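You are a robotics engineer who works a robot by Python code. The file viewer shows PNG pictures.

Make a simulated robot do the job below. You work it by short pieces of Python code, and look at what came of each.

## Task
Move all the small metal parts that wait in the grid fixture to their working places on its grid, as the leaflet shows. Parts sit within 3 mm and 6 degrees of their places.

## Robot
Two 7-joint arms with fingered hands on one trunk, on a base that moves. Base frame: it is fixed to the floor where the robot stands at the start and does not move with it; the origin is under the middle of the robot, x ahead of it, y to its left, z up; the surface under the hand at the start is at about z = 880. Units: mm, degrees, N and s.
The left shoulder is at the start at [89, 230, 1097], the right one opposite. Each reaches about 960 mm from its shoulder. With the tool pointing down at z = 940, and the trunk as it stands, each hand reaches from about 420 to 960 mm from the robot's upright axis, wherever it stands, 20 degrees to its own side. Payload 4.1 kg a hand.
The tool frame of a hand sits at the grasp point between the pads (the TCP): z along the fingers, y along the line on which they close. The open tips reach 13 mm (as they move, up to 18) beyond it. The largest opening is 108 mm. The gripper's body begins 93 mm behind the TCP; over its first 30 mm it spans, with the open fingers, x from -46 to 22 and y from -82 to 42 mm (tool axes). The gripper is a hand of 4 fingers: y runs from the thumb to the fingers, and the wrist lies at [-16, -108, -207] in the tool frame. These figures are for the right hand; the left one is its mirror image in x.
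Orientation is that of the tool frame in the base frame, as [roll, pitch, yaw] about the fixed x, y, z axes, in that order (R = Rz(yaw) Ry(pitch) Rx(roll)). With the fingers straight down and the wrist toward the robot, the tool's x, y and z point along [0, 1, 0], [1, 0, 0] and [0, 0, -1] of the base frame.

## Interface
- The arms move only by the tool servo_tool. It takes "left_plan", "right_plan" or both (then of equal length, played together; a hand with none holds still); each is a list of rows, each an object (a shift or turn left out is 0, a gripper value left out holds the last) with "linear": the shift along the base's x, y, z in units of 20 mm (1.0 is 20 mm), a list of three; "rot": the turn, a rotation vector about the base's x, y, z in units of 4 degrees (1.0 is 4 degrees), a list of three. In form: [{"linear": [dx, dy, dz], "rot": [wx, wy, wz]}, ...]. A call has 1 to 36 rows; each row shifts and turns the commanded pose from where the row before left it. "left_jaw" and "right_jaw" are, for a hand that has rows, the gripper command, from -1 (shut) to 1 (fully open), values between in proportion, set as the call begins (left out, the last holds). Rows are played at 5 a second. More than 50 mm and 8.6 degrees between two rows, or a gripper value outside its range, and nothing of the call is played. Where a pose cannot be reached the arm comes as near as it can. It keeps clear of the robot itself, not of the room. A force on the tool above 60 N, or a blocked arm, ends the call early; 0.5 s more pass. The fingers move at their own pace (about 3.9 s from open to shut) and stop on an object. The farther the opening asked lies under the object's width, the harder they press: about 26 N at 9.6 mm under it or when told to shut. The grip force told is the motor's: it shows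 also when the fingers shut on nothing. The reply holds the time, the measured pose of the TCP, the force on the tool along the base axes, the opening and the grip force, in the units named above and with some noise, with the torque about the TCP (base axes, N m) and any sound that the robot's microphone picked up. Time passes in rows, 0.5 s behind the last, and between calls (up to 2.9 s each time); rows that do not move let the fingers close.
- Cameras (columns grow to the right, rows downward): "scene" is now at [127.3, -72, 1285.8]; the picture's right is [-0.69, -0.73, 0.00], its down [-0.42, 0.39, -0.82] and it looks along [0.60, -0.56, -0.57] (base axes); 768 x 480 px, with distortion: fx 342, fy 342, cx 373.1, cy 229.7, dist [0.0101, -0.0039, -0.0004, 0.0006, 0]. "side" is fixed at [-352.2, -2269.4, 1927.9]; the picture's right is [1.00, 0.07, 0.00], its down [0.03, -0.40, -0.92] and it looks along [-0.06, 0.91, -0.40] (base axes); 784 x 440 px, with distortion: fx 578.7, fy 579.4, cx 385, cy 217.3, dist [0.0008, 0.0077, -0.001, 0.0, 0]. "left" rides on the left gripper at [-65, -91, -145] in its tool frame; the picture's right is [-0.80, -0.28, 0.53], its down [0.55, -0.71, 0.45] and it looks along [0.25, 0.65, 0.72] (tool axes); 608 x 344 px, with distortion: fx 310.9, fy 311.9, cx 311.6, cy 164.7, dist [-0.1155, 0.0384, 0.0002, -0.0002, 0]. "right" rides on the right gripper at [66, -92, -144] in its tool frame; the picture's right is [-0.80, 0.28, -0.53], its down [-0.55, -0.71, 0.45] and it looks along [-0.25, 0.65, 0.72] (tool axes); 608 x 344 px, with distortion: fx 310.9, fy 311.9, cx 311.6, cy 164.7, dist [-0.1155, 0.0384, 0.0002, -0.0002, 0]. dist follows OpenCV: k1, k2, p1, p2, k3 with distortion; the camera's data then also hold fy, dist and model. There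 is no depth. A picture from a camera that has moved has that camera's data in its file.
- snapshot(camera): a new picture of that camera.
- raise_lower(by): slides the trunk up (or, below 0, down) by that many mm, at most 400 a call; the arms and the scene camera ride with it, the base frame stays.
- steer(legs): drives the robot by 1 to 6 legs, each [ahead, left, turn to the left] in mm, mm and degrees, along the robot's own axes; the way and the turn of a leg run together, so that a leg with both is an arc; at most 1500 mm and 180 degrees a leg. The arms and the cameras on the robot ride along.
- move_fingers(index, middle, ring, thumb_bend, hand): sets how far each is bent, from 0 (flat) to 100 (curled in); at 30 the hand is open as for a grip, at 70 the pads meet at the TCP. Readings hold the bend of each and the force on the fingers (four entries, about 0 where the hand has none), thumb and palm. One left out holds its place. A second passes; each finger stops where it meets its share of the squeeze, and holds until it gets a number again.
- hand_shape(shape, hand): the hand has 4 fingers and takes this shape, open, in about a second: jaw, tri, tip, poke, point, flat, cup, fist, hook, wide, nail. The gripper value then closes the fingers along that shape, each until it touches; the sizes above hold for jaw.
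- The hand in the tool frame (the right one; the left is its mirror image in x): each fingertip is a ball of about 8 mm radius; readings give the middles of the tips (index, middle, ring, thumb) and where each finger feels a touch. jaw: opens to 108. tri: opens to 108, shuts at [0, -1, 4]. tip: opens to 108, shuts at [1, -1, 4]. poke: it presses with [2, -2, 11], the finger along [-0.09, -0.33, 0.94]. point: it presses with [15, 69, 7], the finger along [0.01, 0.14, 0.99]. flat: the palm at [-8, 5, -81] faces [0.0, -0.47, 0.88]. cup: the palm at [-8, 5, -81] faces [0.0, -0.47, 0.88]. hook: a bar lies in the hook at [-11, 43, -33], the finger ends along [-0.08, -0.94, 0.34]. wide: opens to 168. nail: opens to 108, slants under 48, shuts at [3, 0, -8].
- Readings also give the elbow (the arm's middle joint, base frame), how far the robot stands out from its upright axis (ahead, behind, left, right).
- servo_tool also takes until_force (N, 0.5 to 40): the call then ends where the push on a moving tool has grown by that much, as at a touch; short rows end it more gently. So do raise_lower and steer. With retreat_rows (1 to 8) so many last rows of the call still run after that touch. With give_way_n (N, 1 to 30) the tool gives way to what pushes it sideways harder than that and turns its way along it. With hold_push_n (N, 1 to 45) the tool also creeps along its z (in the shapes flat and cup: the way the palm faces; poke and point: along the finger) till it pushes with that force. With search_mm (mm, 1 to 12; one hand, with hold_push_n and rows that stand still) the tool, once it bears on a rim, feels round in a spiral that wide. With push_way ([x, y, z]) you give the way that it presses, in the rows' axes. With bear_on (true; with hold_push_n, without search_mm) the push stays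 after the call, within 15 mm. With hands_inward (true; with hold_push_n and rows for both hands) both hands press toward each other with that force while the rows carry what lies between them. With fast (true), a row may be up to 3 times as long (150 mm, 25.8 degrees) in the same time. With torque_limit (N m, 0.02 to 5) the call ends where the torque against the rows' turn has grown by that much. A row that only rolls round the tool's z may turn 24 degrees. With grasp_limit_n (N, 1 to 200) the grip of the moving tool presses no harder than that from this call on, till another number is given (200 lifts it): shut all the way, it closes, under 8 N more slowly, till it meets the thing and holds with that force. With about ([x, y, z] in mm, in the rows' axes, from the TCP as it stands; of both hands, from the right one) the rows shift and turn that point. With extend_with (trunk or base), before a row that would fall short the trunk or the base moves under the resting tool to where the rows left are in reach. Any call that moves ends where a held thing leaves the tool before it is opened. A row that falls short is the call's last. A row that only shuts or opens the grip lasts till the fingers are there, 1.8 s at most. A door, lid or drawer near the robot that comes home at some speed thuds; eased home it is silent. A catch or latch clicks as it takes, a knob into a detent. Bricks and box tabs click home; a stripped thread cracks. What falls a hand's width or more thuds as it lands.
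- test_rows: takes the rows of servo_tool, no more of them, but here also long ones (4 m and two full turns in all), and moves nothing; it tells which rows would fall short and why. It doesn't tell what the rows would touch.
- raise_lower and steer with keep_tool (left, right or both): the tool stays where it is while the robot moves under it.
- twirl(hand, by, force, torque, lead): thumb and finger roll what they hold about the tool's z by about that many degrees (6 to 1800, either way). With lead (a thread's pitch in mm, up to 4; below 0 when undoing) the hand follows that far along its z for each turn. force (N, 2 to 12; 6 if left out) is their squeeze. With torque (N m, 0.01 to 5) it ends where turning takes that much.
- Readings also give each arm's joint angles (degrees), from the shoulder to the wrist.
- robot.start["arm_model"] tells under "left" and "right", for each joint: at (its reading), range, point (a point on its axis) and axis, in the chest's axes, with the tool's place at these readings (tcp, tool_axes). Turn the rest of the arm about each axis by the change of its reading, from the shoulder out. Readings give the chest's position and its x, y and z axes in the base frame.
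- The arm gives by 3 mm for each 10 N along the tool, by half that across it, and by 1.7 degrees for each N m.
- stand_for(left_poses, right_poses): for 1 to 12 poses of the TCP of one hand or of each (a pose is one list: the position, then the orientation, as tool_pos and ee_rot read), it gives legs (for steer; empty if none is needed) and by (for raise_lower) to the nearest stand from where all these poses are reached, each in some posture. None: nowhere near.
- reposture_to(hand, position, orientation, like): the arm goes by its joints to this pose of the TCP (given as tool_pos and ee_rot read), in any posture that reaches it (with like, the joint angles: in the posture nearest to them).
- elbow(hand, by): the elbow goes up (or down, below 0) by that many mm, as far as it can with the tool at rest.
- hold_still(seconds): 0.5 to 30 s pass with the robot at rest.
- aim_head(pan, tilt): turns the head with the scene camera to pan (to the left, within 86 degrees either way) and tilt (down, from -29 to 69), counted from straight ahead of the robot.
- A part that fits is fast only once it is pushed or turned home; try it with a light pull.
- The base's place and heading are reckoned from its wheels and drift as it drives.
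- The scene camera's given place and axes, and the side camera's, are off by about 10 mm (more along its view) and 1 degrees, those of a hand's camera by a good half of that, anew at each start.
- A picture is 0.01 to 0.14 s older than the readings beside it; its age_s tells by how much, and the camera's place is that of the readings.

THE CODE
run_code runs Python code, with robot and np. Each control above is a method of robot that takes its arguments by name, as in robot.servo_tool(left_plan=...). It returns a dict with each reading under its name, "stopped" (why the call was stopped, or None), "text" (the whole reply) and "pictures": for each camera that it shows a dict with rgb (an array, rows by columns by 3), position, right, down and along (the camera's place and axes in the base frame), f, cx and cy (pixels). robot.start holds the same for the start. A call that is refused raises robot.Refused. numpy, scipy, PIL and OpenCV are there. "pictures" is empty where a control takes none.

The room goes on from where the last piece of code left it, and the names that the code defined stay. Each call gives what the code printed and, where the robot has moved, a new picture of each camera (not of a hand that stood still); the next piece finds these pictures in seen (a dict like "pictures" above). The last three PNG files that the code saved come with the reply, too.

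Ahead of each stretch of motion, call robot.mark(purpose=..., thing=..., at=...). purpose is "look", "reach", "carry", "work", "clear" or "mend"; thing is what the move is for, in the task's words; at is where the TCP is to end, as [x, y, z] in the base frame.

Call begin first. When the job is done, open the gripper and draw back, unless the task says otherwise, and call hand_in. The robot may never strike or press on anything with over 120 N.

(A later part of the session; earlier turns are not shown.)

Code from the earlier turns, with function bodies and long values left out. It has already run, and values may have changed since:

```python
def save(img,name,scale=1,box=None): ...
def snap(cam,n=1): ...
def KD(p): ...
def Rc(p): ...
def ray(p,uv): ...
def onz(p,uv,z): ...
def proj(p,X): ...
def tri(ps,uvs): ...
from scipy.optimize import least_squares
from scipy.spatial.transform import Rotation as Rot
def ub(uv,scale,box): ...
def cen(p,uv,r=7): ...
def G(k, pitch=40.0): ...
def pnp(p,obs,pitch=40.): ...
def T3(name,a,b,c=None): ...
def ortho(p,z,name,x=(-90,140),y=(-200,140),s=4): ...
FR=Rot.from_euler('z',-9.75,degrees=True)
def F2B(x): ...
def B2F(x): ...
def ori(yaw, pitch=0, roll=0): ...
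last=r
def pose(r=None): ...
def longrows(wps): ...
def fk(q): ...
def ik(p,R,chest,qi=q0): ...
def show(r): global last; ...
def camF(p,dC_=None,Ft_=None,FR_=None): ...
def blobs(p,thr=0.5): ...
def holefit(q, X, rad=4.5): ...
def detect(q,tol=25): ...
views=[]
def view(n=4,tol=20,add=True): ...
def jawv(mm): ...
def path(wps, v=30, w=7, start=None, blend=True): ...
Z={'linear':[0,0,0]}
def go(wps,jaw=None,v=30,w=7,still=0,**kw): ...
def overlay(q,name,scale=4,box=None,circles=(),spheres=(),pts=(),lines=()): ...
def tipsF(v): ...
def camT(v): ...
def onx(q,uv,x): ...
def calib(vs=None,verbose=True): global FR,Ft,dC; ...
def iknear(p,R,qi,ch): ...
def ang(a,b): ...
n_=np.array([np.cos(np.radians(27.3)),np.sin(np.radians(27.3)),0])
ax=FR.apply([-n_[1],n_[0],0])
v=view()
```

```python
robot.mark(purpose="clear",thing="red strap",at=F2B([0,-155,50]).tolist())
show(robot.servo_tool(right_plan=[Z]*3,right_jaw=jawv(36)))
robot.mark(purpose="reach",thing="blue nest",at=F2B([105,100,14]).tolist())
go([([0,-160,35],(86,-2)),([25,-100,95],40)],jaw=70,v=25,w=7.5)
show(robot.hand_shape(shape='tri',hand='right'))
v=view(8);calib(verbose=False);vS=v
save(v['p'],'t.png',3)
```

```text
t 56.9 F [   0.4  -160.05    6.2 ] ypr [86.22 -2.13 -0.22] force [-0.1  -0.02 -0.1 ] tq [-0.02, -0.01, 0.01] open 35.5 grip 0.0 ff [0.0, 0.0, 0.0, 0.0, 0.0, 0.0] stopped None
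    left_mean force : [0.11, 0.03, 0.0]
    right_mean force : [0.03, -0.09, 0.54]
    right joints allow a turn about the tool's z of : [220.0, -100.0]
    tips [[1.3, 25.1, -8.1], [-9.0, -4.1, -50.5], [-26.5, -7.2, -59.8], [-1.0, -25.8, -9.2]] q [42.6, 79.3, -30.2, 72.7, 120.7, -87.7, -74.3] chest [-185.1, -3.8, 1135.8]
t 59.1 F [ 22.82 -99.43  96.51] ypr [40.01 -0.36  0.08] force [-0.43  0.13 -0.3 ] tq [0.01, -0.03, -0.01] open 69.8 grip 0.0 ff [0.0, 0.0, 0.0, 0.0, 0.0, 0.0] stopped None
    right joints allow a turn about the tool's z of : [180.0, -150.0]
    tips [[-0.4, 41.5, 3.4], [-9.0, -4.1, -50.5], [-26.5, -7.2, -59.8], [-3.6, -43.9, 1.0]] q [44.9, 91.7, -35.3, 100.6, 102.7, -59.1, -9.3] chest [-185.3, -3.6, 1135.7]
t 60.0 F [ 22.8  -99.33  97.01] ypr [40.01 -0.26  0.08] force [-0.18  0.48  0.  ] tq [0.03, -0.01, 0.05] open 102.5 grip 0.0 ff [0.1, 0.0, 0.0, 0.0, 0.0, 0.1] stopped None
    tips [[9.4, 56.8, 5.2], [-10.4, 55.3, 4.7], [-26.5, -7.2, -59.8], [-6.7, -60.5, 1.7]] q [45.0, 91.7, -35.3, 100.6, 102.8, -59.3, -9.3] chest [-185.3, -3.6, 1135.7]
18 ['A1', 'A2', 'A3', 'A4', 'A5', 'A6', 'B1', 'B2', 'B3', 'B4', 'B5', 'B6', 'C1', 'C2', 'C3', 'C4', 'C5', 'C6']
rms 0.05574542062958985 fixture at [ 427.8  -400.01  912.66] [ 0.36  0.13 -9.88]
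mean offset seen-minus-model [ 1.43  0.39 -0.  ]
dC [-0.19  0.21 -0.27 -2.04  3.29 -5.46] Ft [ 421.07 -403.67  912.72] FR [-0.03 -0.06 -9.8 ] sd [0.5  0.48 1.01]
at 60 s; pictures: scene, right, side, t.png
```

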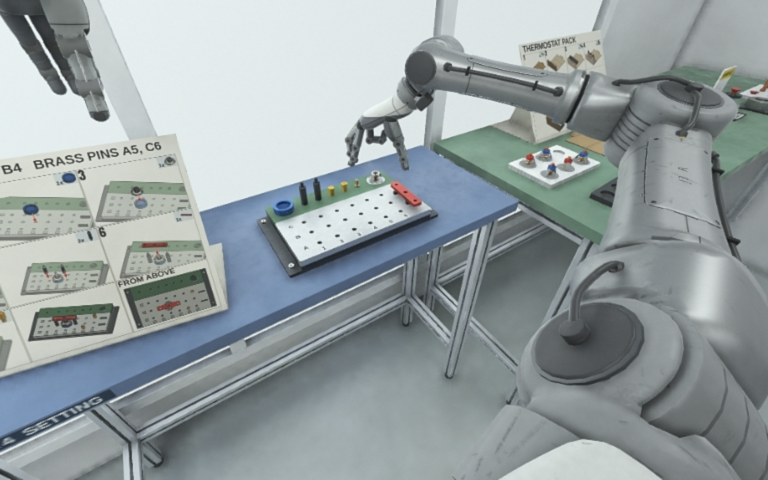

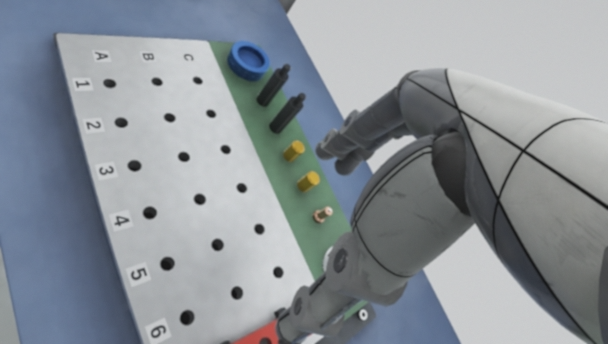

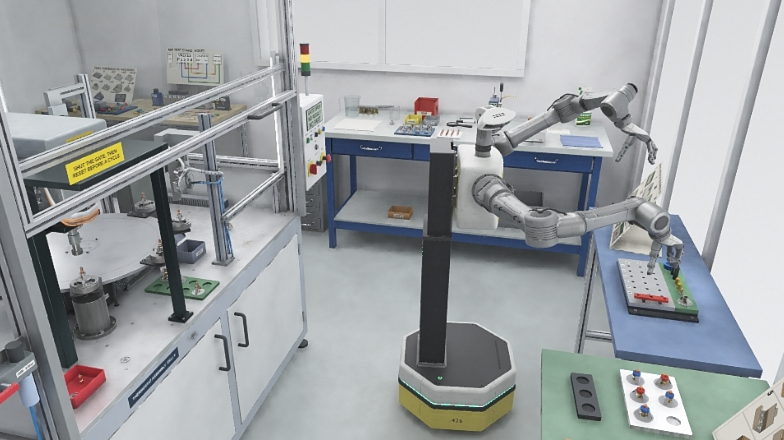

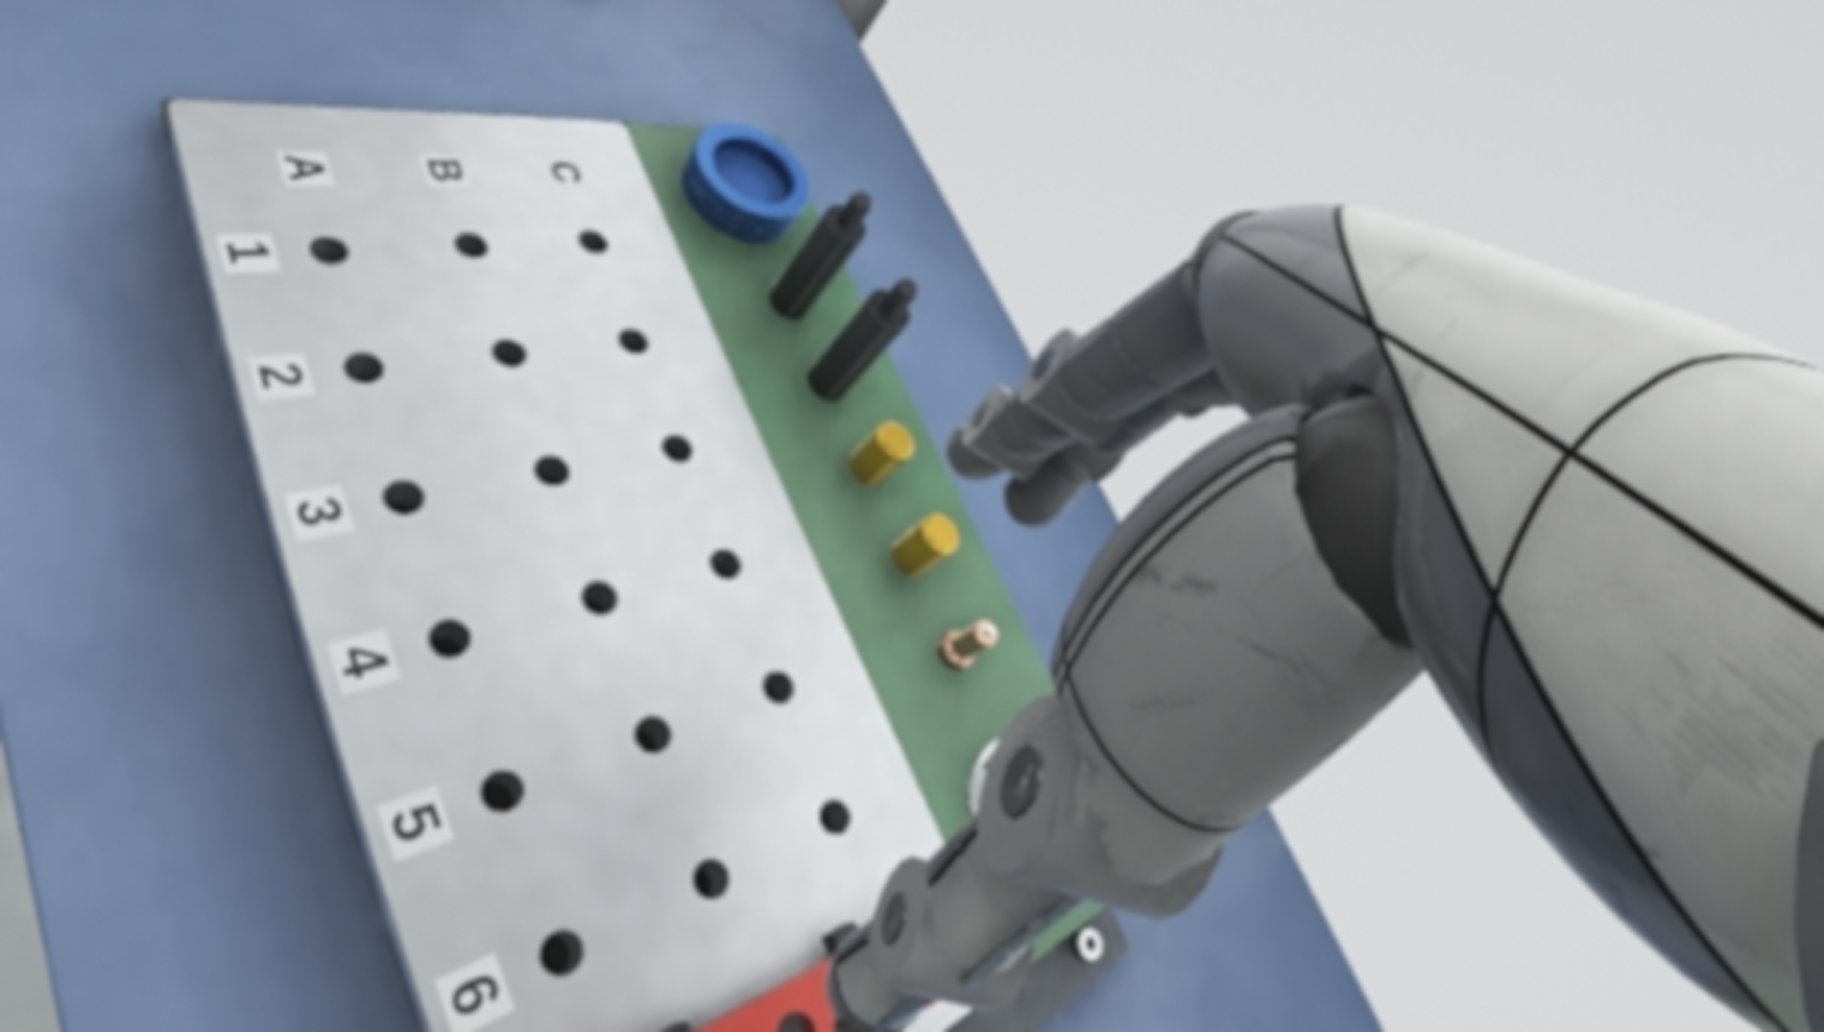

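```python
go([([80,70,92],14),([102,98,75],10),([105,100,45],10)],jaw=58,v=26,w=7,still=1)
v=view(6)
nest=lambda x,y,z=0:[((x,y,z+15),22.5),((x,y,z+15),15.5),((x,y,z),22.5,(255,255,0))]
overlay(camF(v['p']),'t.png',5,(200,120,420,340),circles=nest(105,100)+[((105,50,0),7)],spheres=[(t,7) for t in tipsF(v)[[0,1,3]]])
overlay(vS['q'],'t2.png',7,(210,30,360,240),circles=nest(105,100)+[((105,50,0),7),((105,50,48),7),((105,50,58),3.5),((105,-20,0),7),((105,-20,20),7),((105,-90,0),6),((105,-90,20),4)])
```

```text
t 62.7 F [107.    99.5   44.21] ypr [9.9  0.06 0.14] force [0.3  0.05 0.3 ] tq [0.01, 0.02, -0.01] open 58.0 grip 0.0 ff [0.1, 0.0, 0.1, 0.0, 0.0, 0.1] stopped None
    right joints allow a turn about the tool's z of : [140.0, -110.0]
    tips [[9.7, 37.4, 5.0], [-9.5, 37.6, 4.1], [-26.5, -7.2, -59.8], [-4.5, -35.9, 3.2]] q [59.6, 63.7, -51.1, 102.8, 56.0, -72.0, 51.5] chest [-185.0, -1.9, 1137.9]
0 []
at 63 s; pictures: scene, right, side, t.png, t2.png
```

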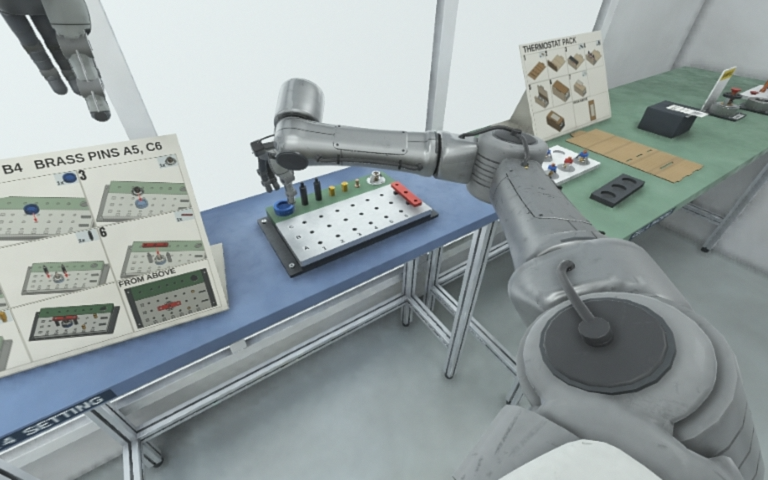

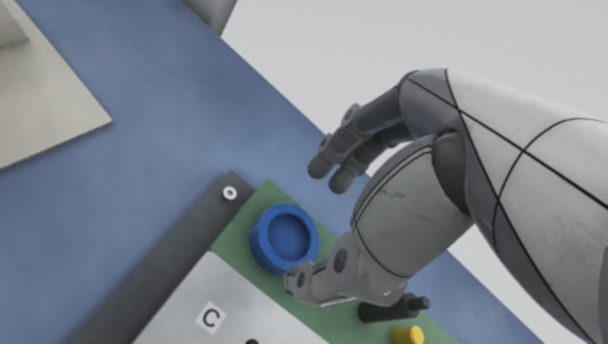

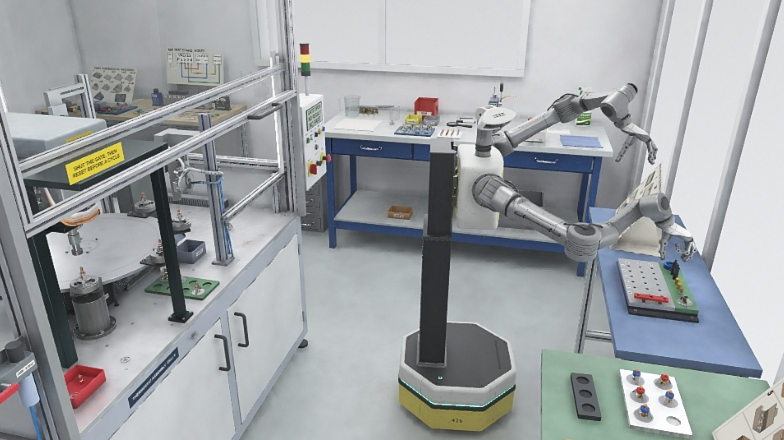

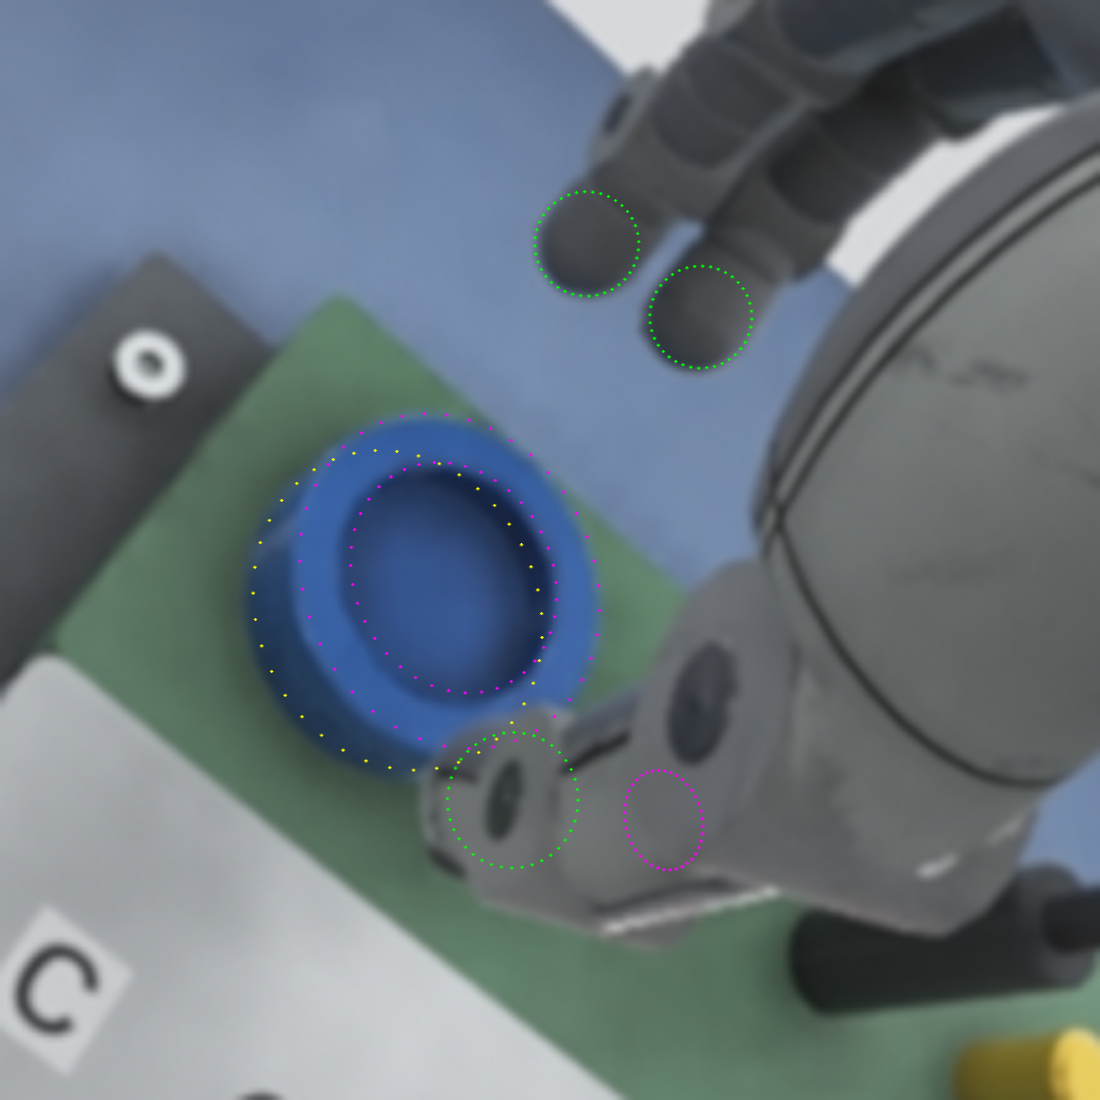

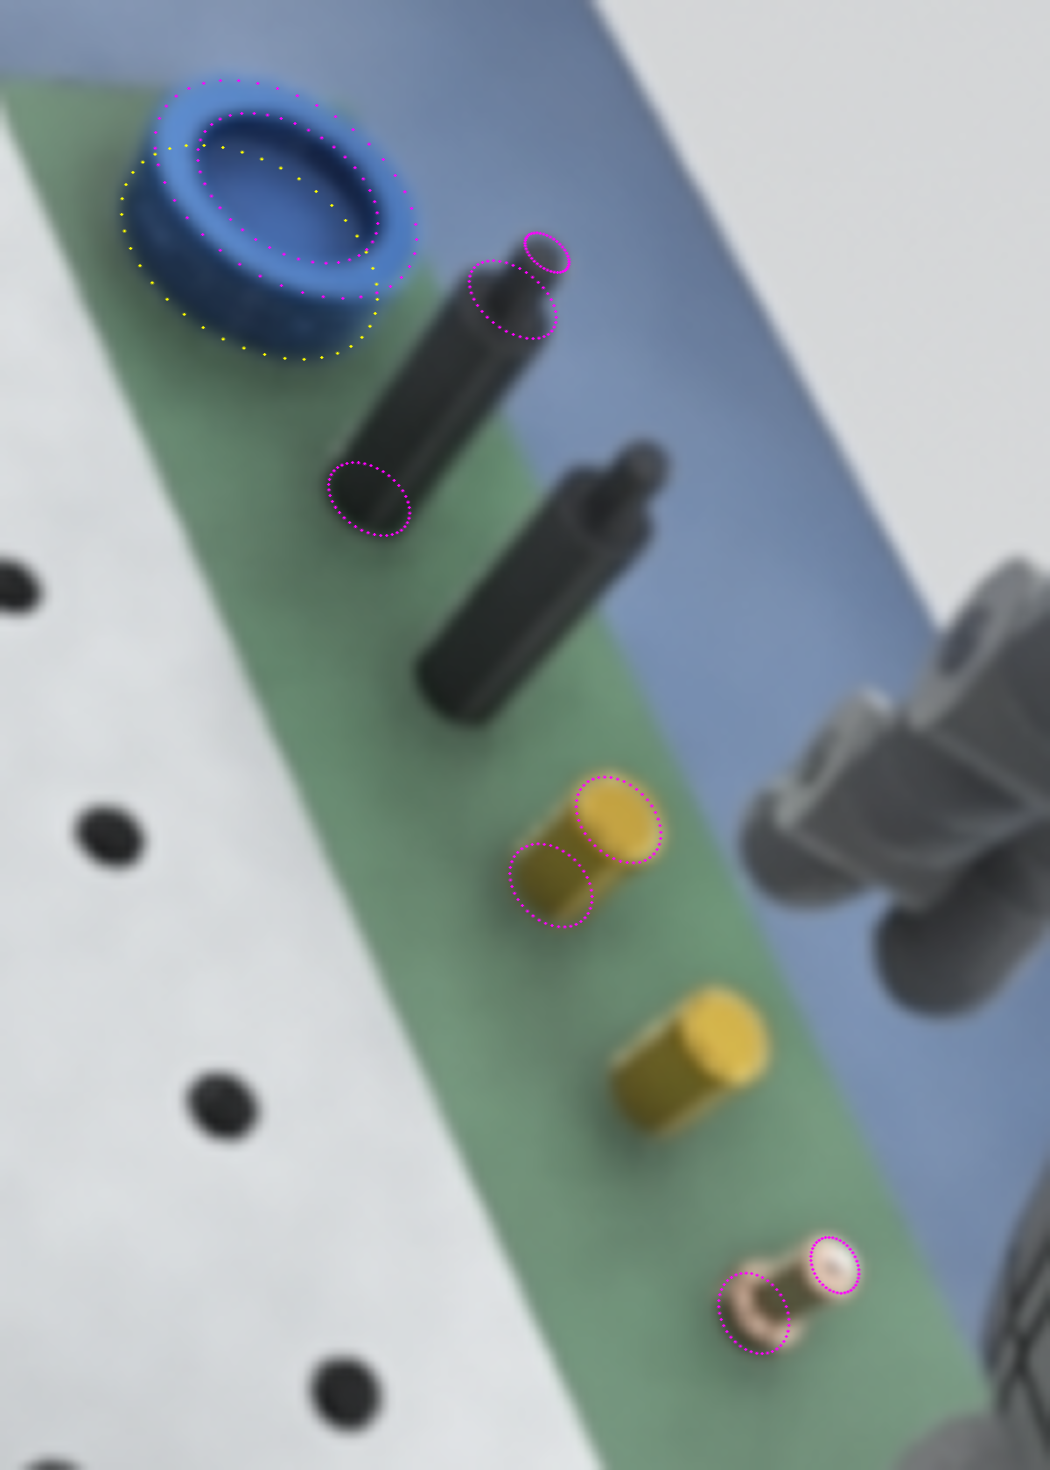

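```python
cmd=[pose()[0]-FR.apply([1,0,-.4]),pose()[1]]
def after(r,target=None):
    global cmd
    p,R=pose(r)
    if r['stopped'] or target is None: cmd=[p,R]
    else: cmd=[target[0]+.4*(p-target[0]),Rot.from_rotvec(.4*(R*target[1].inv()).as_rotvec())*target[1]]
def show(r):
    global last
    last=r
    p,R=pose(r)
    e=(FR.inv()*R*Rot.from_euler('xyz',[180,0,90],degrees=True).inv()).as_euler('ZYX',degrees=True)
    print('t',r['t'],'F',B2F(p),'ypr',e,'force',FR.inv().apply(r.get('right_mean force',r['right_force'])),'tq',r['right_ft_torque'],'open',r['right_opening'],'grip',r['right_gripper_force'],'ff',r['right_finger forces'])
    known=set(robot.start.keys())|{'left_mean force','right_mean force',"right joints allow a turn about the tool's z of"}
    for k in r:
        if k not in known: print('   ',k,':',r[k])
    print('    tips',r['right_fingertips'],'q',r['right_joint angles'])
    return r
def go(wps,jaw=None,v=30,w=7,still=0,**kw):
    W=[(F2B(x),ori(*np.atleast_1d(y))) for x,y in wps]
    rows=path(W,v,w,start=cmd)+[Z]*still
    if jaw is not None: kw['right_jaw']=jawv(jaw)
    r=show(robot.servo_tool(right_plan=rows,**kw));after(r,None if 'hold_push_n' in kw or 'give_way_n' in kw else W[-1]);return r
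def stay(n=3,jaw=None,**kw):
    if jaw is not None: kw['right_jaw']=jawv(jaw)
    r=show(robot.servo_tool(right_plan=[Z]*n,**kw))
    if r['stopped'] or 'hold_push_n' in kw or 'give_way_n' in kw: after(r)
    return r
nest=lambda x,y,z=0:[((x,y,z+14),22.5),((x,y,z+14),15.7),((x,y,z),22.5,(255,255,0))]
go([([103.5,100,13.9],(10,-1))],v=10)
stay(4,jaw=25,grasp_limit_n=12)
v=view(6);vN=v
overlay(camF(v['p']),'t.png',5,(200,120,420,340),circles=nest(105,100),spheres=[(t,7) for t in tipsF(v)[[0,1,3]]]);print(tipsF(v))
```

```text
t 64.1 F [103.74 100.58  13.42] ypr [ 9.9  -0.74 -0.16] force [ 0.49  0.69 -0.5 ] tq [-0.04, 0.0, 0.01] open 58.0 grip 0.0 ff [0.1, 0.0, 0.0, 0.0, 0.1, 0.0]
    tips [[9.7, 37.4, 5.0], [-9.5, 37.6, 4.1], [-26.5, -7.2, -59.8], [-4.5, -35.9, 3.2]] q [56.1, 63.1, -51.8, 103.9, 51.5, -69.5, 53.4]
t 66.0 F [103.67 100.37  13.42] ypr [ 9.9  -0.74 -0.16] force [ 0.19 -0.15 -0.02] tq [-0.01, 0.01, -0.02] open 39.2 grip 11.7 ff [5.1, 6.0, 0.1, 0.0, 11.2, 0.0]
    right_touch : [[7.2, 22.2, 3.4], [-7.7, 22.3, 4.6], None, [-1.6, -22.5, 2.6]]
    tips [[9.4, 26.9, 3.7], [-9.1, 27.3, 4.1], [-26.3, -5.8, -70.0], [-2.3, -28.7, 3.4]] q [56.1, 63.1, -51.8, 103.9, 51.5, -69.5, 53.4]
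0 []
[[128.6  114.25  10.04]
 [132.18  96.09   9.69]
 [101.55  73.49  83.41]
 [ 75.84  93.16   9.65]]
at 66 s; pictures: scene, right, side, t.png
```

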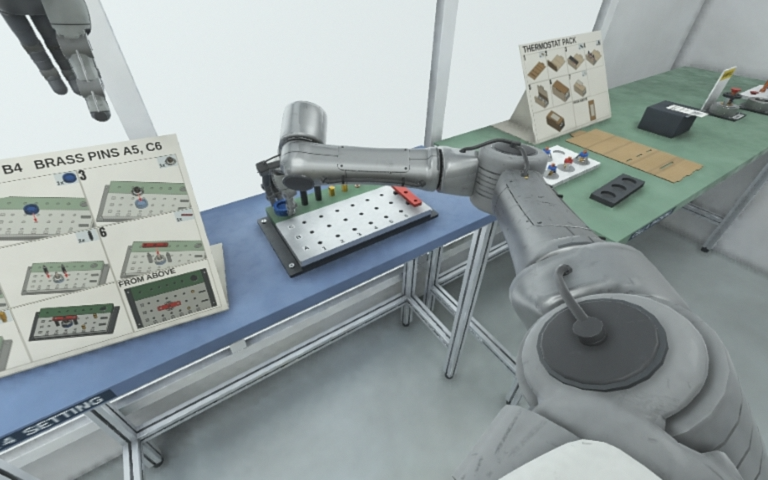

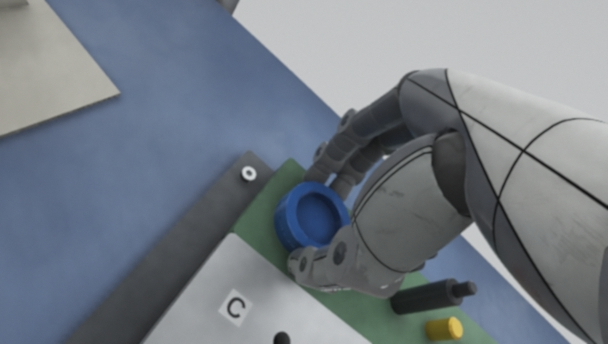

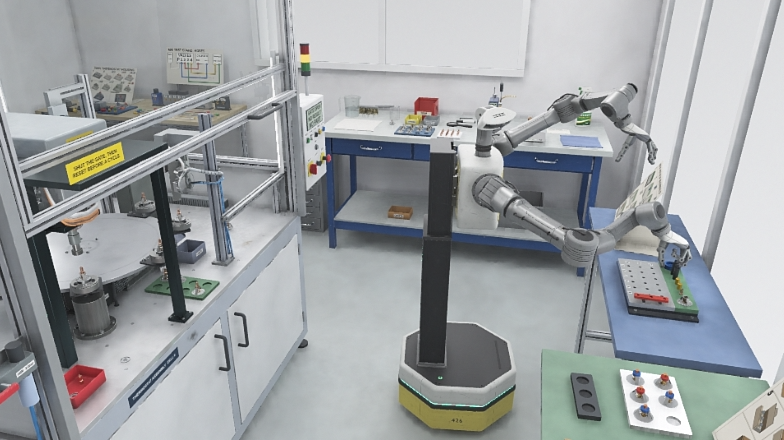

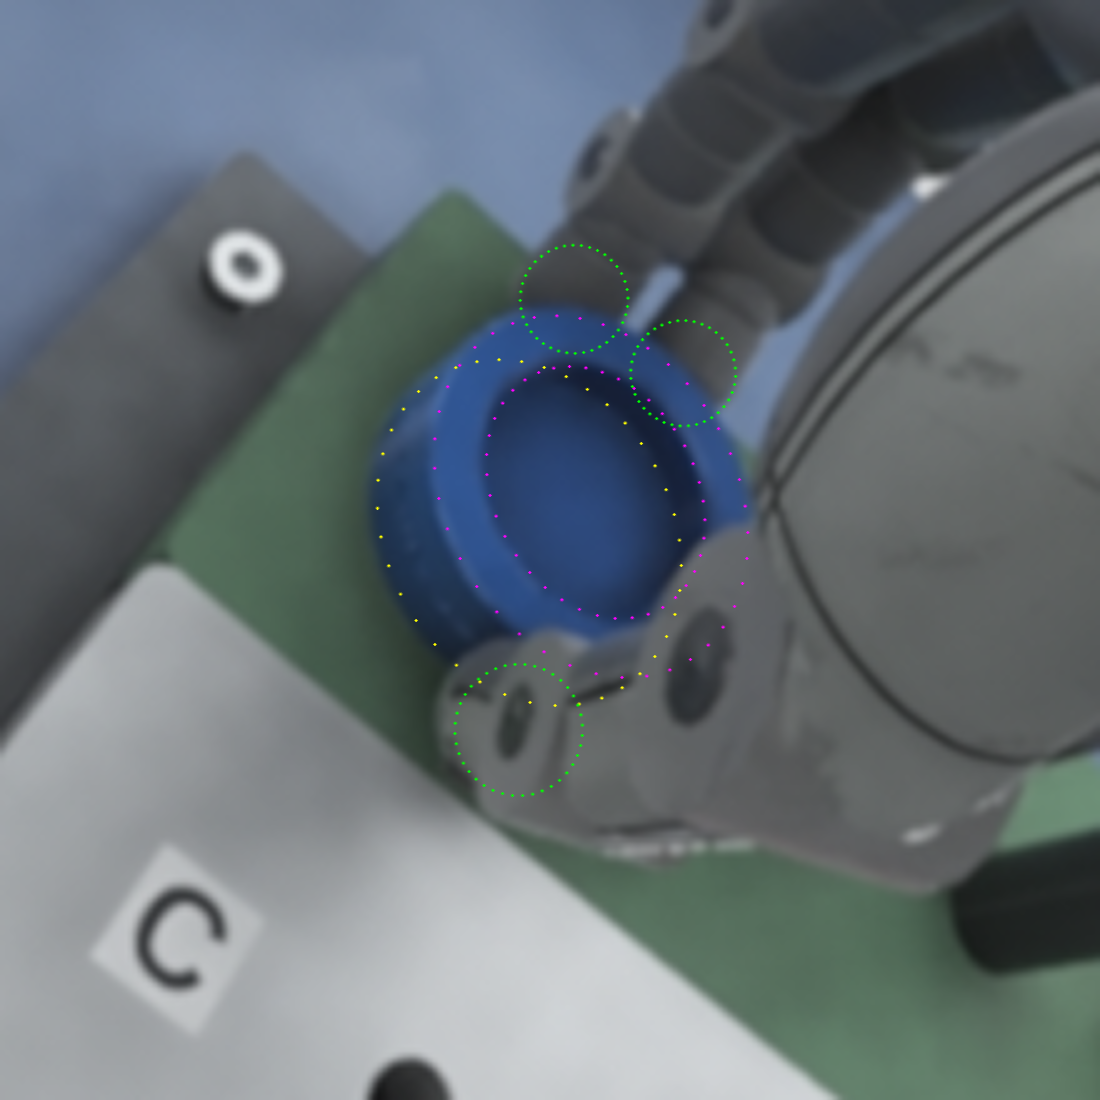

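```python
robot.mark(purpose="carry",thing="blue nest to B3",at=F2B([-1,0,14]).tolist())
go([([103.7,100.3,42],(10,-.9))],v=5,until_force=8)
v=view(6)
dz=B2F(v['tool'][0])[2]-B2F(vN['tool'][0])[2]
overlay(camF(v['p']),'t.png',5,(200,120,420,340),circles=nest(105,100,dz)+[((105,100,0),4.5)])
S=snap('scene',6);save(S,'s.png',10,(240,160,340,250))
Lf=snap('left',6);save(Lf,'l.png',6,(448,60,608,240))
```

```text
t 67.9 F [103.86 101.19  42.42] ypr [ 9.9  -0.84 -0.16] force [-0.31  0.05 -1.8 ] tq [-0.03, 0.01, 0.03] open 39.3 grip 12.3 ff [5.4, 6.2, 0.1, 0.0, 11.2, 0.0]
    right_touch : [[6.9, 22.1, 4.5], [-6.1, 21.5, 3.9], None, [-2.2, -22.1, 3.0]]
    tips [[9.4, 26.9, 3.7], [-9.1, 27.3, 4.1], [-27.2, -4.3, -71.4], [-2.3, -28.7, 3.4]] q [58.4, 63.9, -50.6, 104.4, 54.2, -71.9, 52.6]
0 []
at 68 s; pictures: scene, right, side, t.png, s.png, l.png
```

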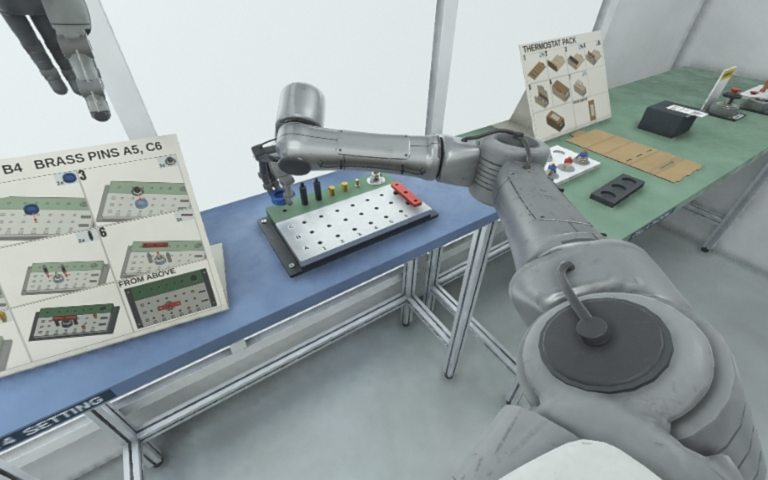

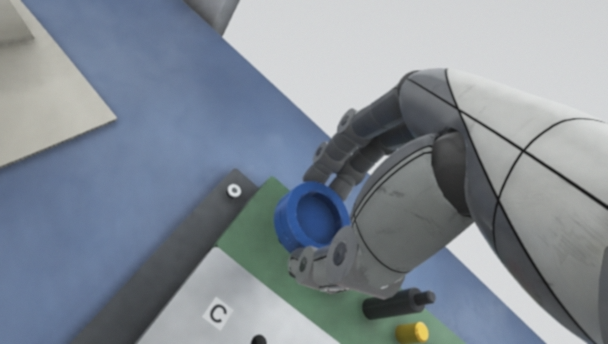

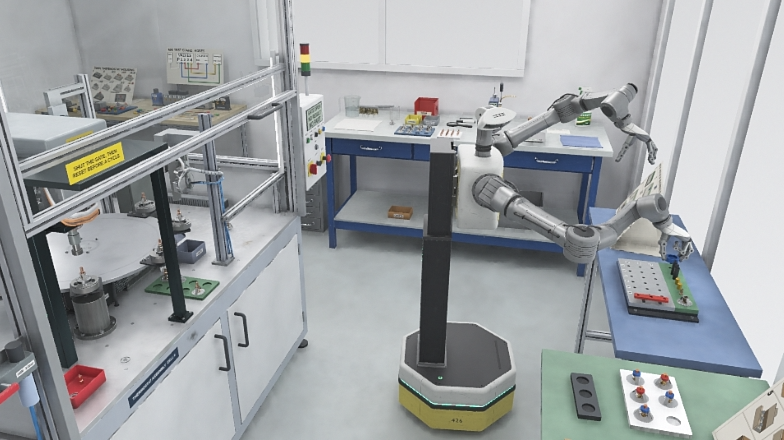

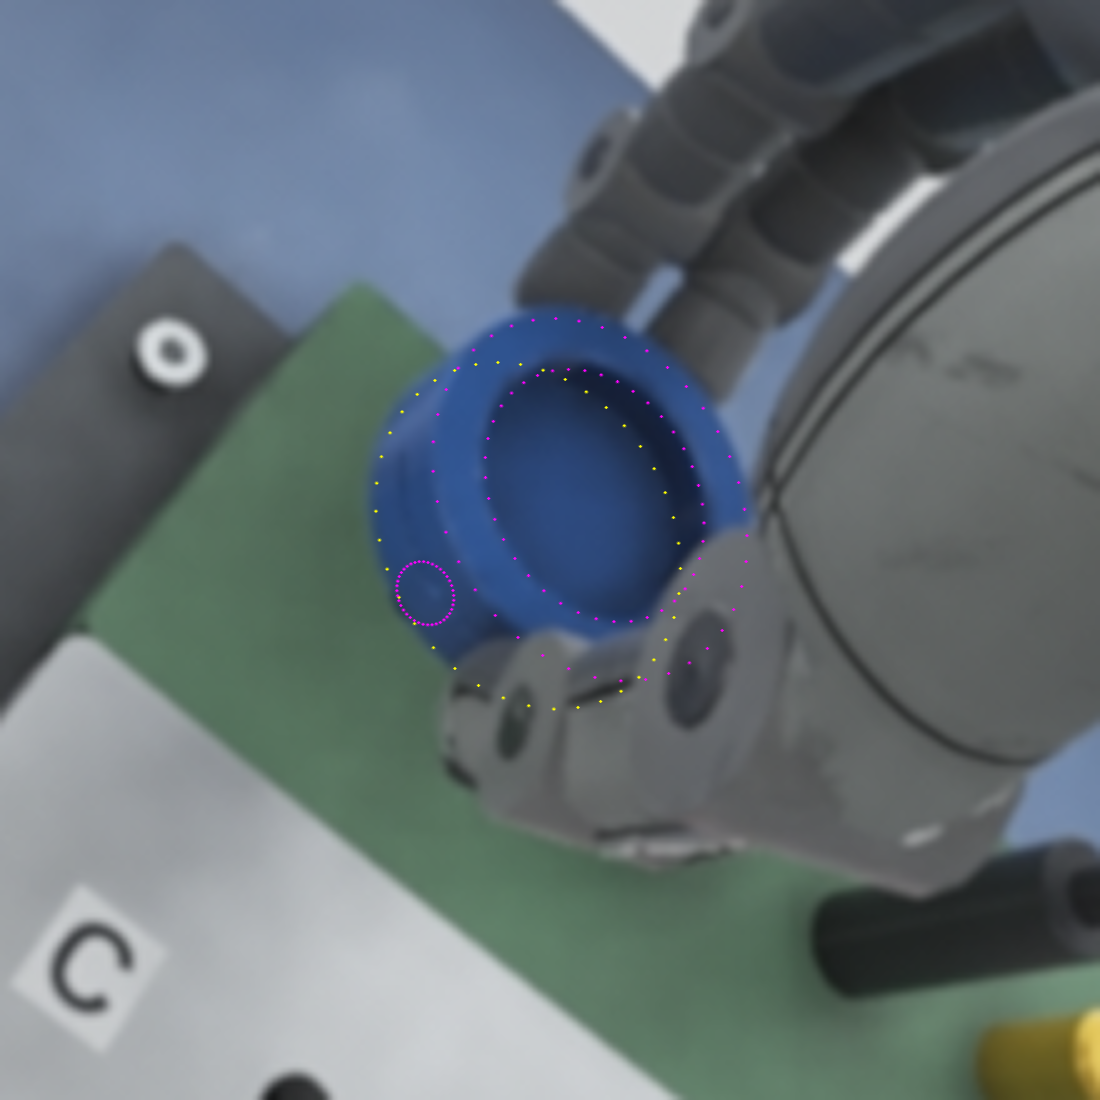

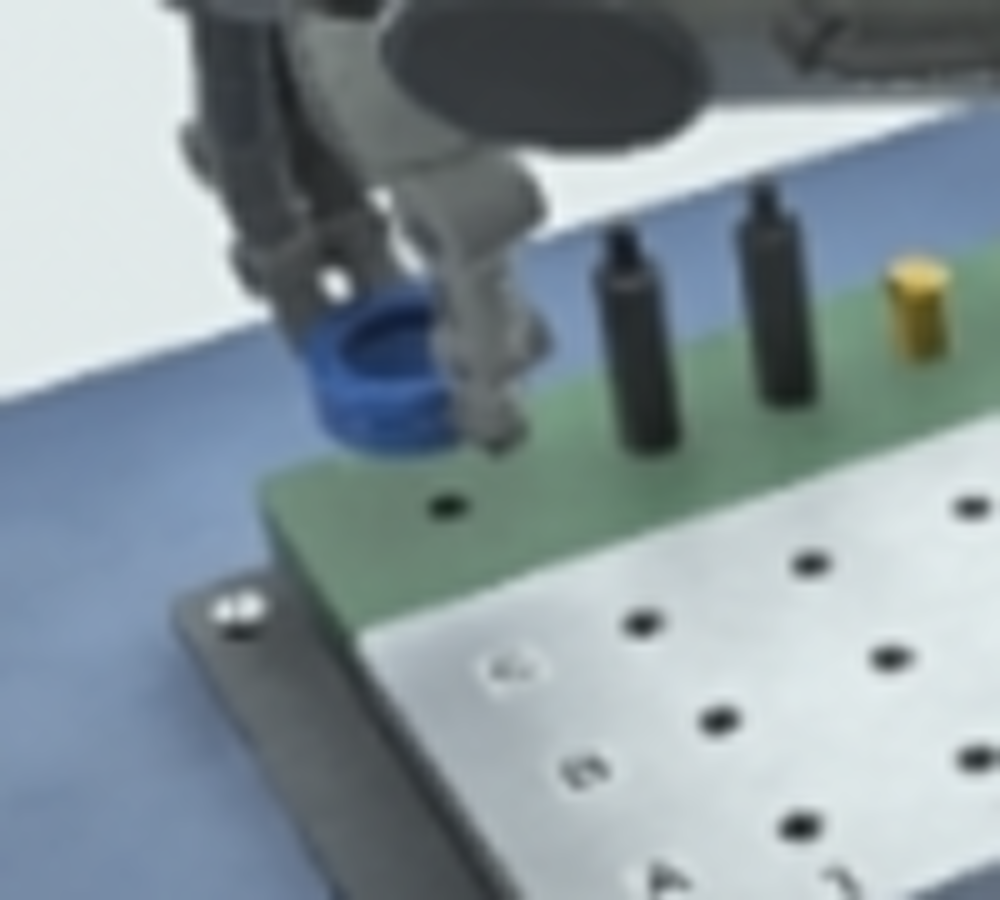

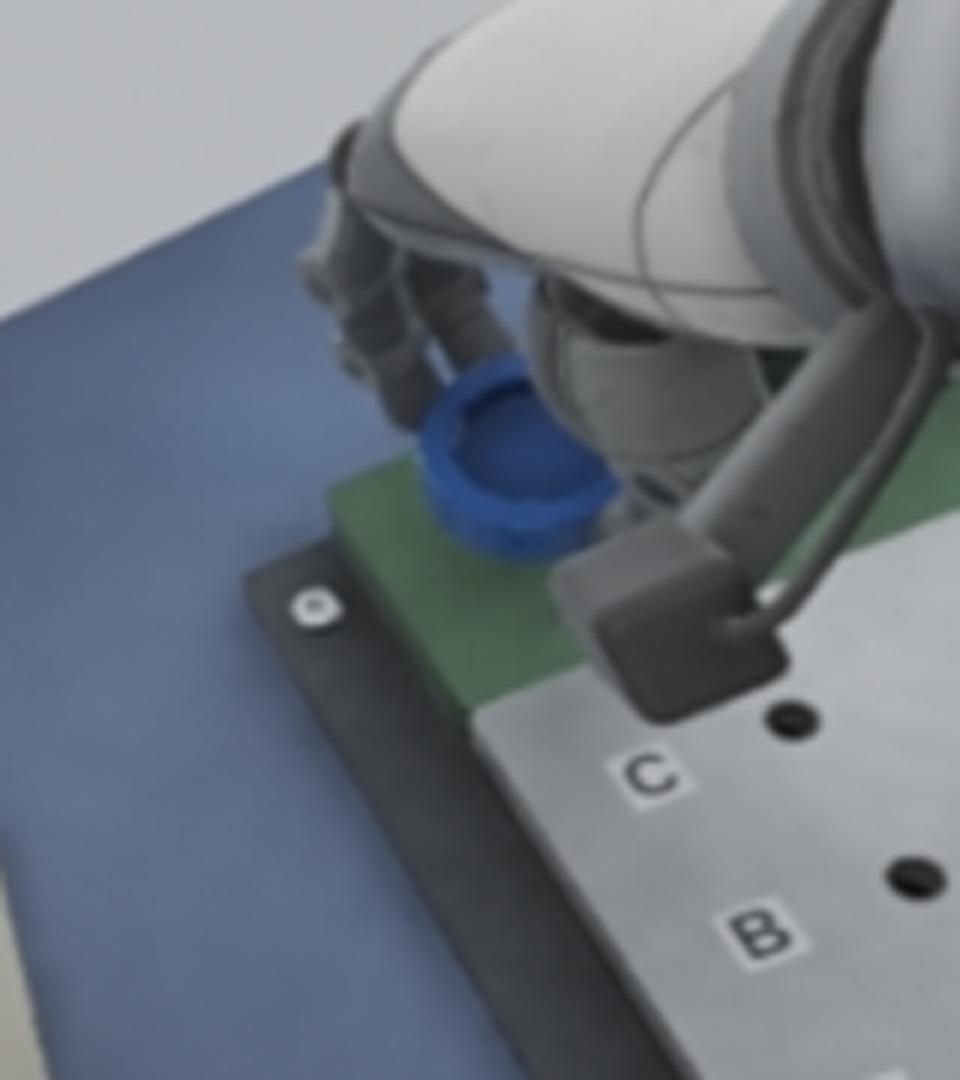

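```python
from scipy.ndimage import map_coordinates,gaussian_filter1d
def edges(q,U,N,w=2.5):
    s=np.arange(-w-1,w+1.01,.25)
    P=U[:,None,:]+s[None,:,None]*N[:,None,:]
    I=np.stack([map_coordinates(q['rgb'][...,c].astype(float),[P[...,1],P[...,0]],order=3,mode='nearest') for c in range(3)],-1)
    g=np.linalg.norm(gaussian_filter1d(I,2,axis=1,order=1),axis=2)[:,4:-4];s=s[4:-4]
    k=np.clip(g.argmax(1),1,len(s)-2);i=np.arange(len(U))
    a,b,c=g[i,k-1],g[i,k],g[i,k+1]
    off=s[k]+.25*np.clip(.5*(a-c)/(a-2*b+c-1e-9),-1,1)
    return U+off[:,None]*N,b*(abs(off)<w-.2)
def fitmodel(q,model,x0,w=(3,2,1.5),thr=.5,prior=None):
    # model(x)-> points Nx3, tangent-shifted points Nx3
    x=np.array(x0,float)
    for ww in w:
        X,X2=model(x);U=proj(q,X);T=proj(q,X2)-U;T/=np.linalg.norm(T,axis=1,keepdims=True);N=np.c_[T[:,1],-T[:,0]]
        E,g=edges(q,U,N,ww);ok=g>thr
        f=lambda x:np.r_[((proj(q,model(x)[0])-E)*N).sum(1)[ok],prior(x) if prior else []]
        s=least_squares(f,x,loss='soft_l1',f_scale=.3);x=s.x
    return x,np.sqrt(np.median(s.fun**2)),int(ok.sum())
def arcs(c,L):
    X=[];X2=[]
    for dz,r_,a0,a1 in L:
        a=np.radians(np.linspace(a0,a1,max(6,int(abs(a1-a0)/8))))
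        X.append(np.array(c)+np.c_[r_*np.cos(a),r_*np.sin(a),0*a+dz]);a=a+.01;X2.append(np.array(c)+np.c_[r_*np.cos(a),r_*np.sin(a),0*a+dz])
    return np.vstack(X),np.vstack(X2)
# nest size from earlier well-posed pictures
for vv in (views[1],views[2],views[5],vS):
    print(fitmodel(vv['q'],lambda x:arcs([x[0],x[1],14],[(0,x[2],0,352),(0,x[3],-100,60)]),[105,100,15.7,22.5]))
qN=camF(vN['p']);print('C1',onz(qN,cen(qN,(281.3,340),3) if cen(qN,(281.3,340),3) is not None else (281.3,340),0))
xN=fitmodel(qN,lambda x:arcs([x[0],x[1],14],[(0,x[2],-60,170),(0,x[3],-50,50)]),[105,100,15.7,22.5]);print(xN)
go([([55,92,44],(10,-.9)),([20,50,42],(10,-.9)),([-1.8,-.2,31],(10,-.9))],v=20,still=1)
v=view(6)
def toolF(v):
    # tool position in the fixture frame as the hand camera sees it
    q=camF(v['p']);loc=Rc(q)@(B2F(v['tool'][0])-q['position'])
    return v['q']['position']+loc@Rc(v['q']) if 'q' in v else B2F(v['tool'][0])
def carry(X,qa,qb): return qb['position']+((np.array(X)-qa['position'])@Rc(qa).T)@Rc(qb)
c=carry([xN[0][0],xN[0][1],14],qN,v['q']);print('nest top by grip',c,'tool',toolF(v))
print(fitmodel(v['q'],lambda x:arcs([x[0],x[1],c[2]],[(0,x[2],-60,170),(0,x[3],-50,50)]),[c[0],c[1],15.7,22.5]))
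overlay(v['q'],'t.png',5,(200,120,420,340),circles=nest(c[0],c[1],c[2]-14))
```

```text
(array([105.81, 100.61,  15.93,  23.27]), np.float64(0.14767425632196268), 64)
(array([105.9 , 100.2 ,  16.04,  23.13]), np.float64(0.17396647791762607), 64)
(array([105.48, 100.21,  16.21,  23.2 ]), np.float64(0.10917300771540993), 64)
(array([105.84, 100.7 ,  15.99,  22.43]), np.float64(0.14653319460768635), 64)
C1 [[40.17 80.86  0.  ]]
(array([105.07, 100.21,  16.2 ,  23.61]), np.float64(0.166156229844176), 40)
t 70.6 F [-2.07 -0.62 31.18] ypr [ 9.9  -0.84 -0.16] force [-0.02  0.71 -0.3 ] tq [-0.02, 0.03, 0.0] open 38.4 grip 11.7 ff [5.2, 6.1, 0.0, 0.0, 10.7, 0.1]
    right_touch : [[6.9, 21.9, 4.0], [-6.5, 22.3, 3.8], None, [-2.1, -22.3, 3.1]]
    tips [[9.4, 26.9, 3.7], [-9.1, 27.3, 4.1], [-27.2, -4.3, -71.4], [-2.2, -26.9, 3.1]] q [41.6, 86.1, -44.0, 123.7, 57.2, -61.5, 56.3]
10 ['A1', 'A2', 'A3', 'A4', 'B1', 'B2', 'B6', 'C1', 'C2', 'C6']
rms 0.06558239245136195 fixture at [ 427.17 -404.95  910.3 ] [ 0.36  0.11 -9.8 ]
mean offset seen-minus-model [-1.04 -1.15  0.  ]
nest top by grip [ 0.3  -2.09 33.08] tool [-1.72  0.75 32.09]
(array([ 0.28, -1.66, 16.16, 23.45]), np.float64(0.19330133662287471), 39)
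at 71 s; pictures: scene, right, side, t.png
```

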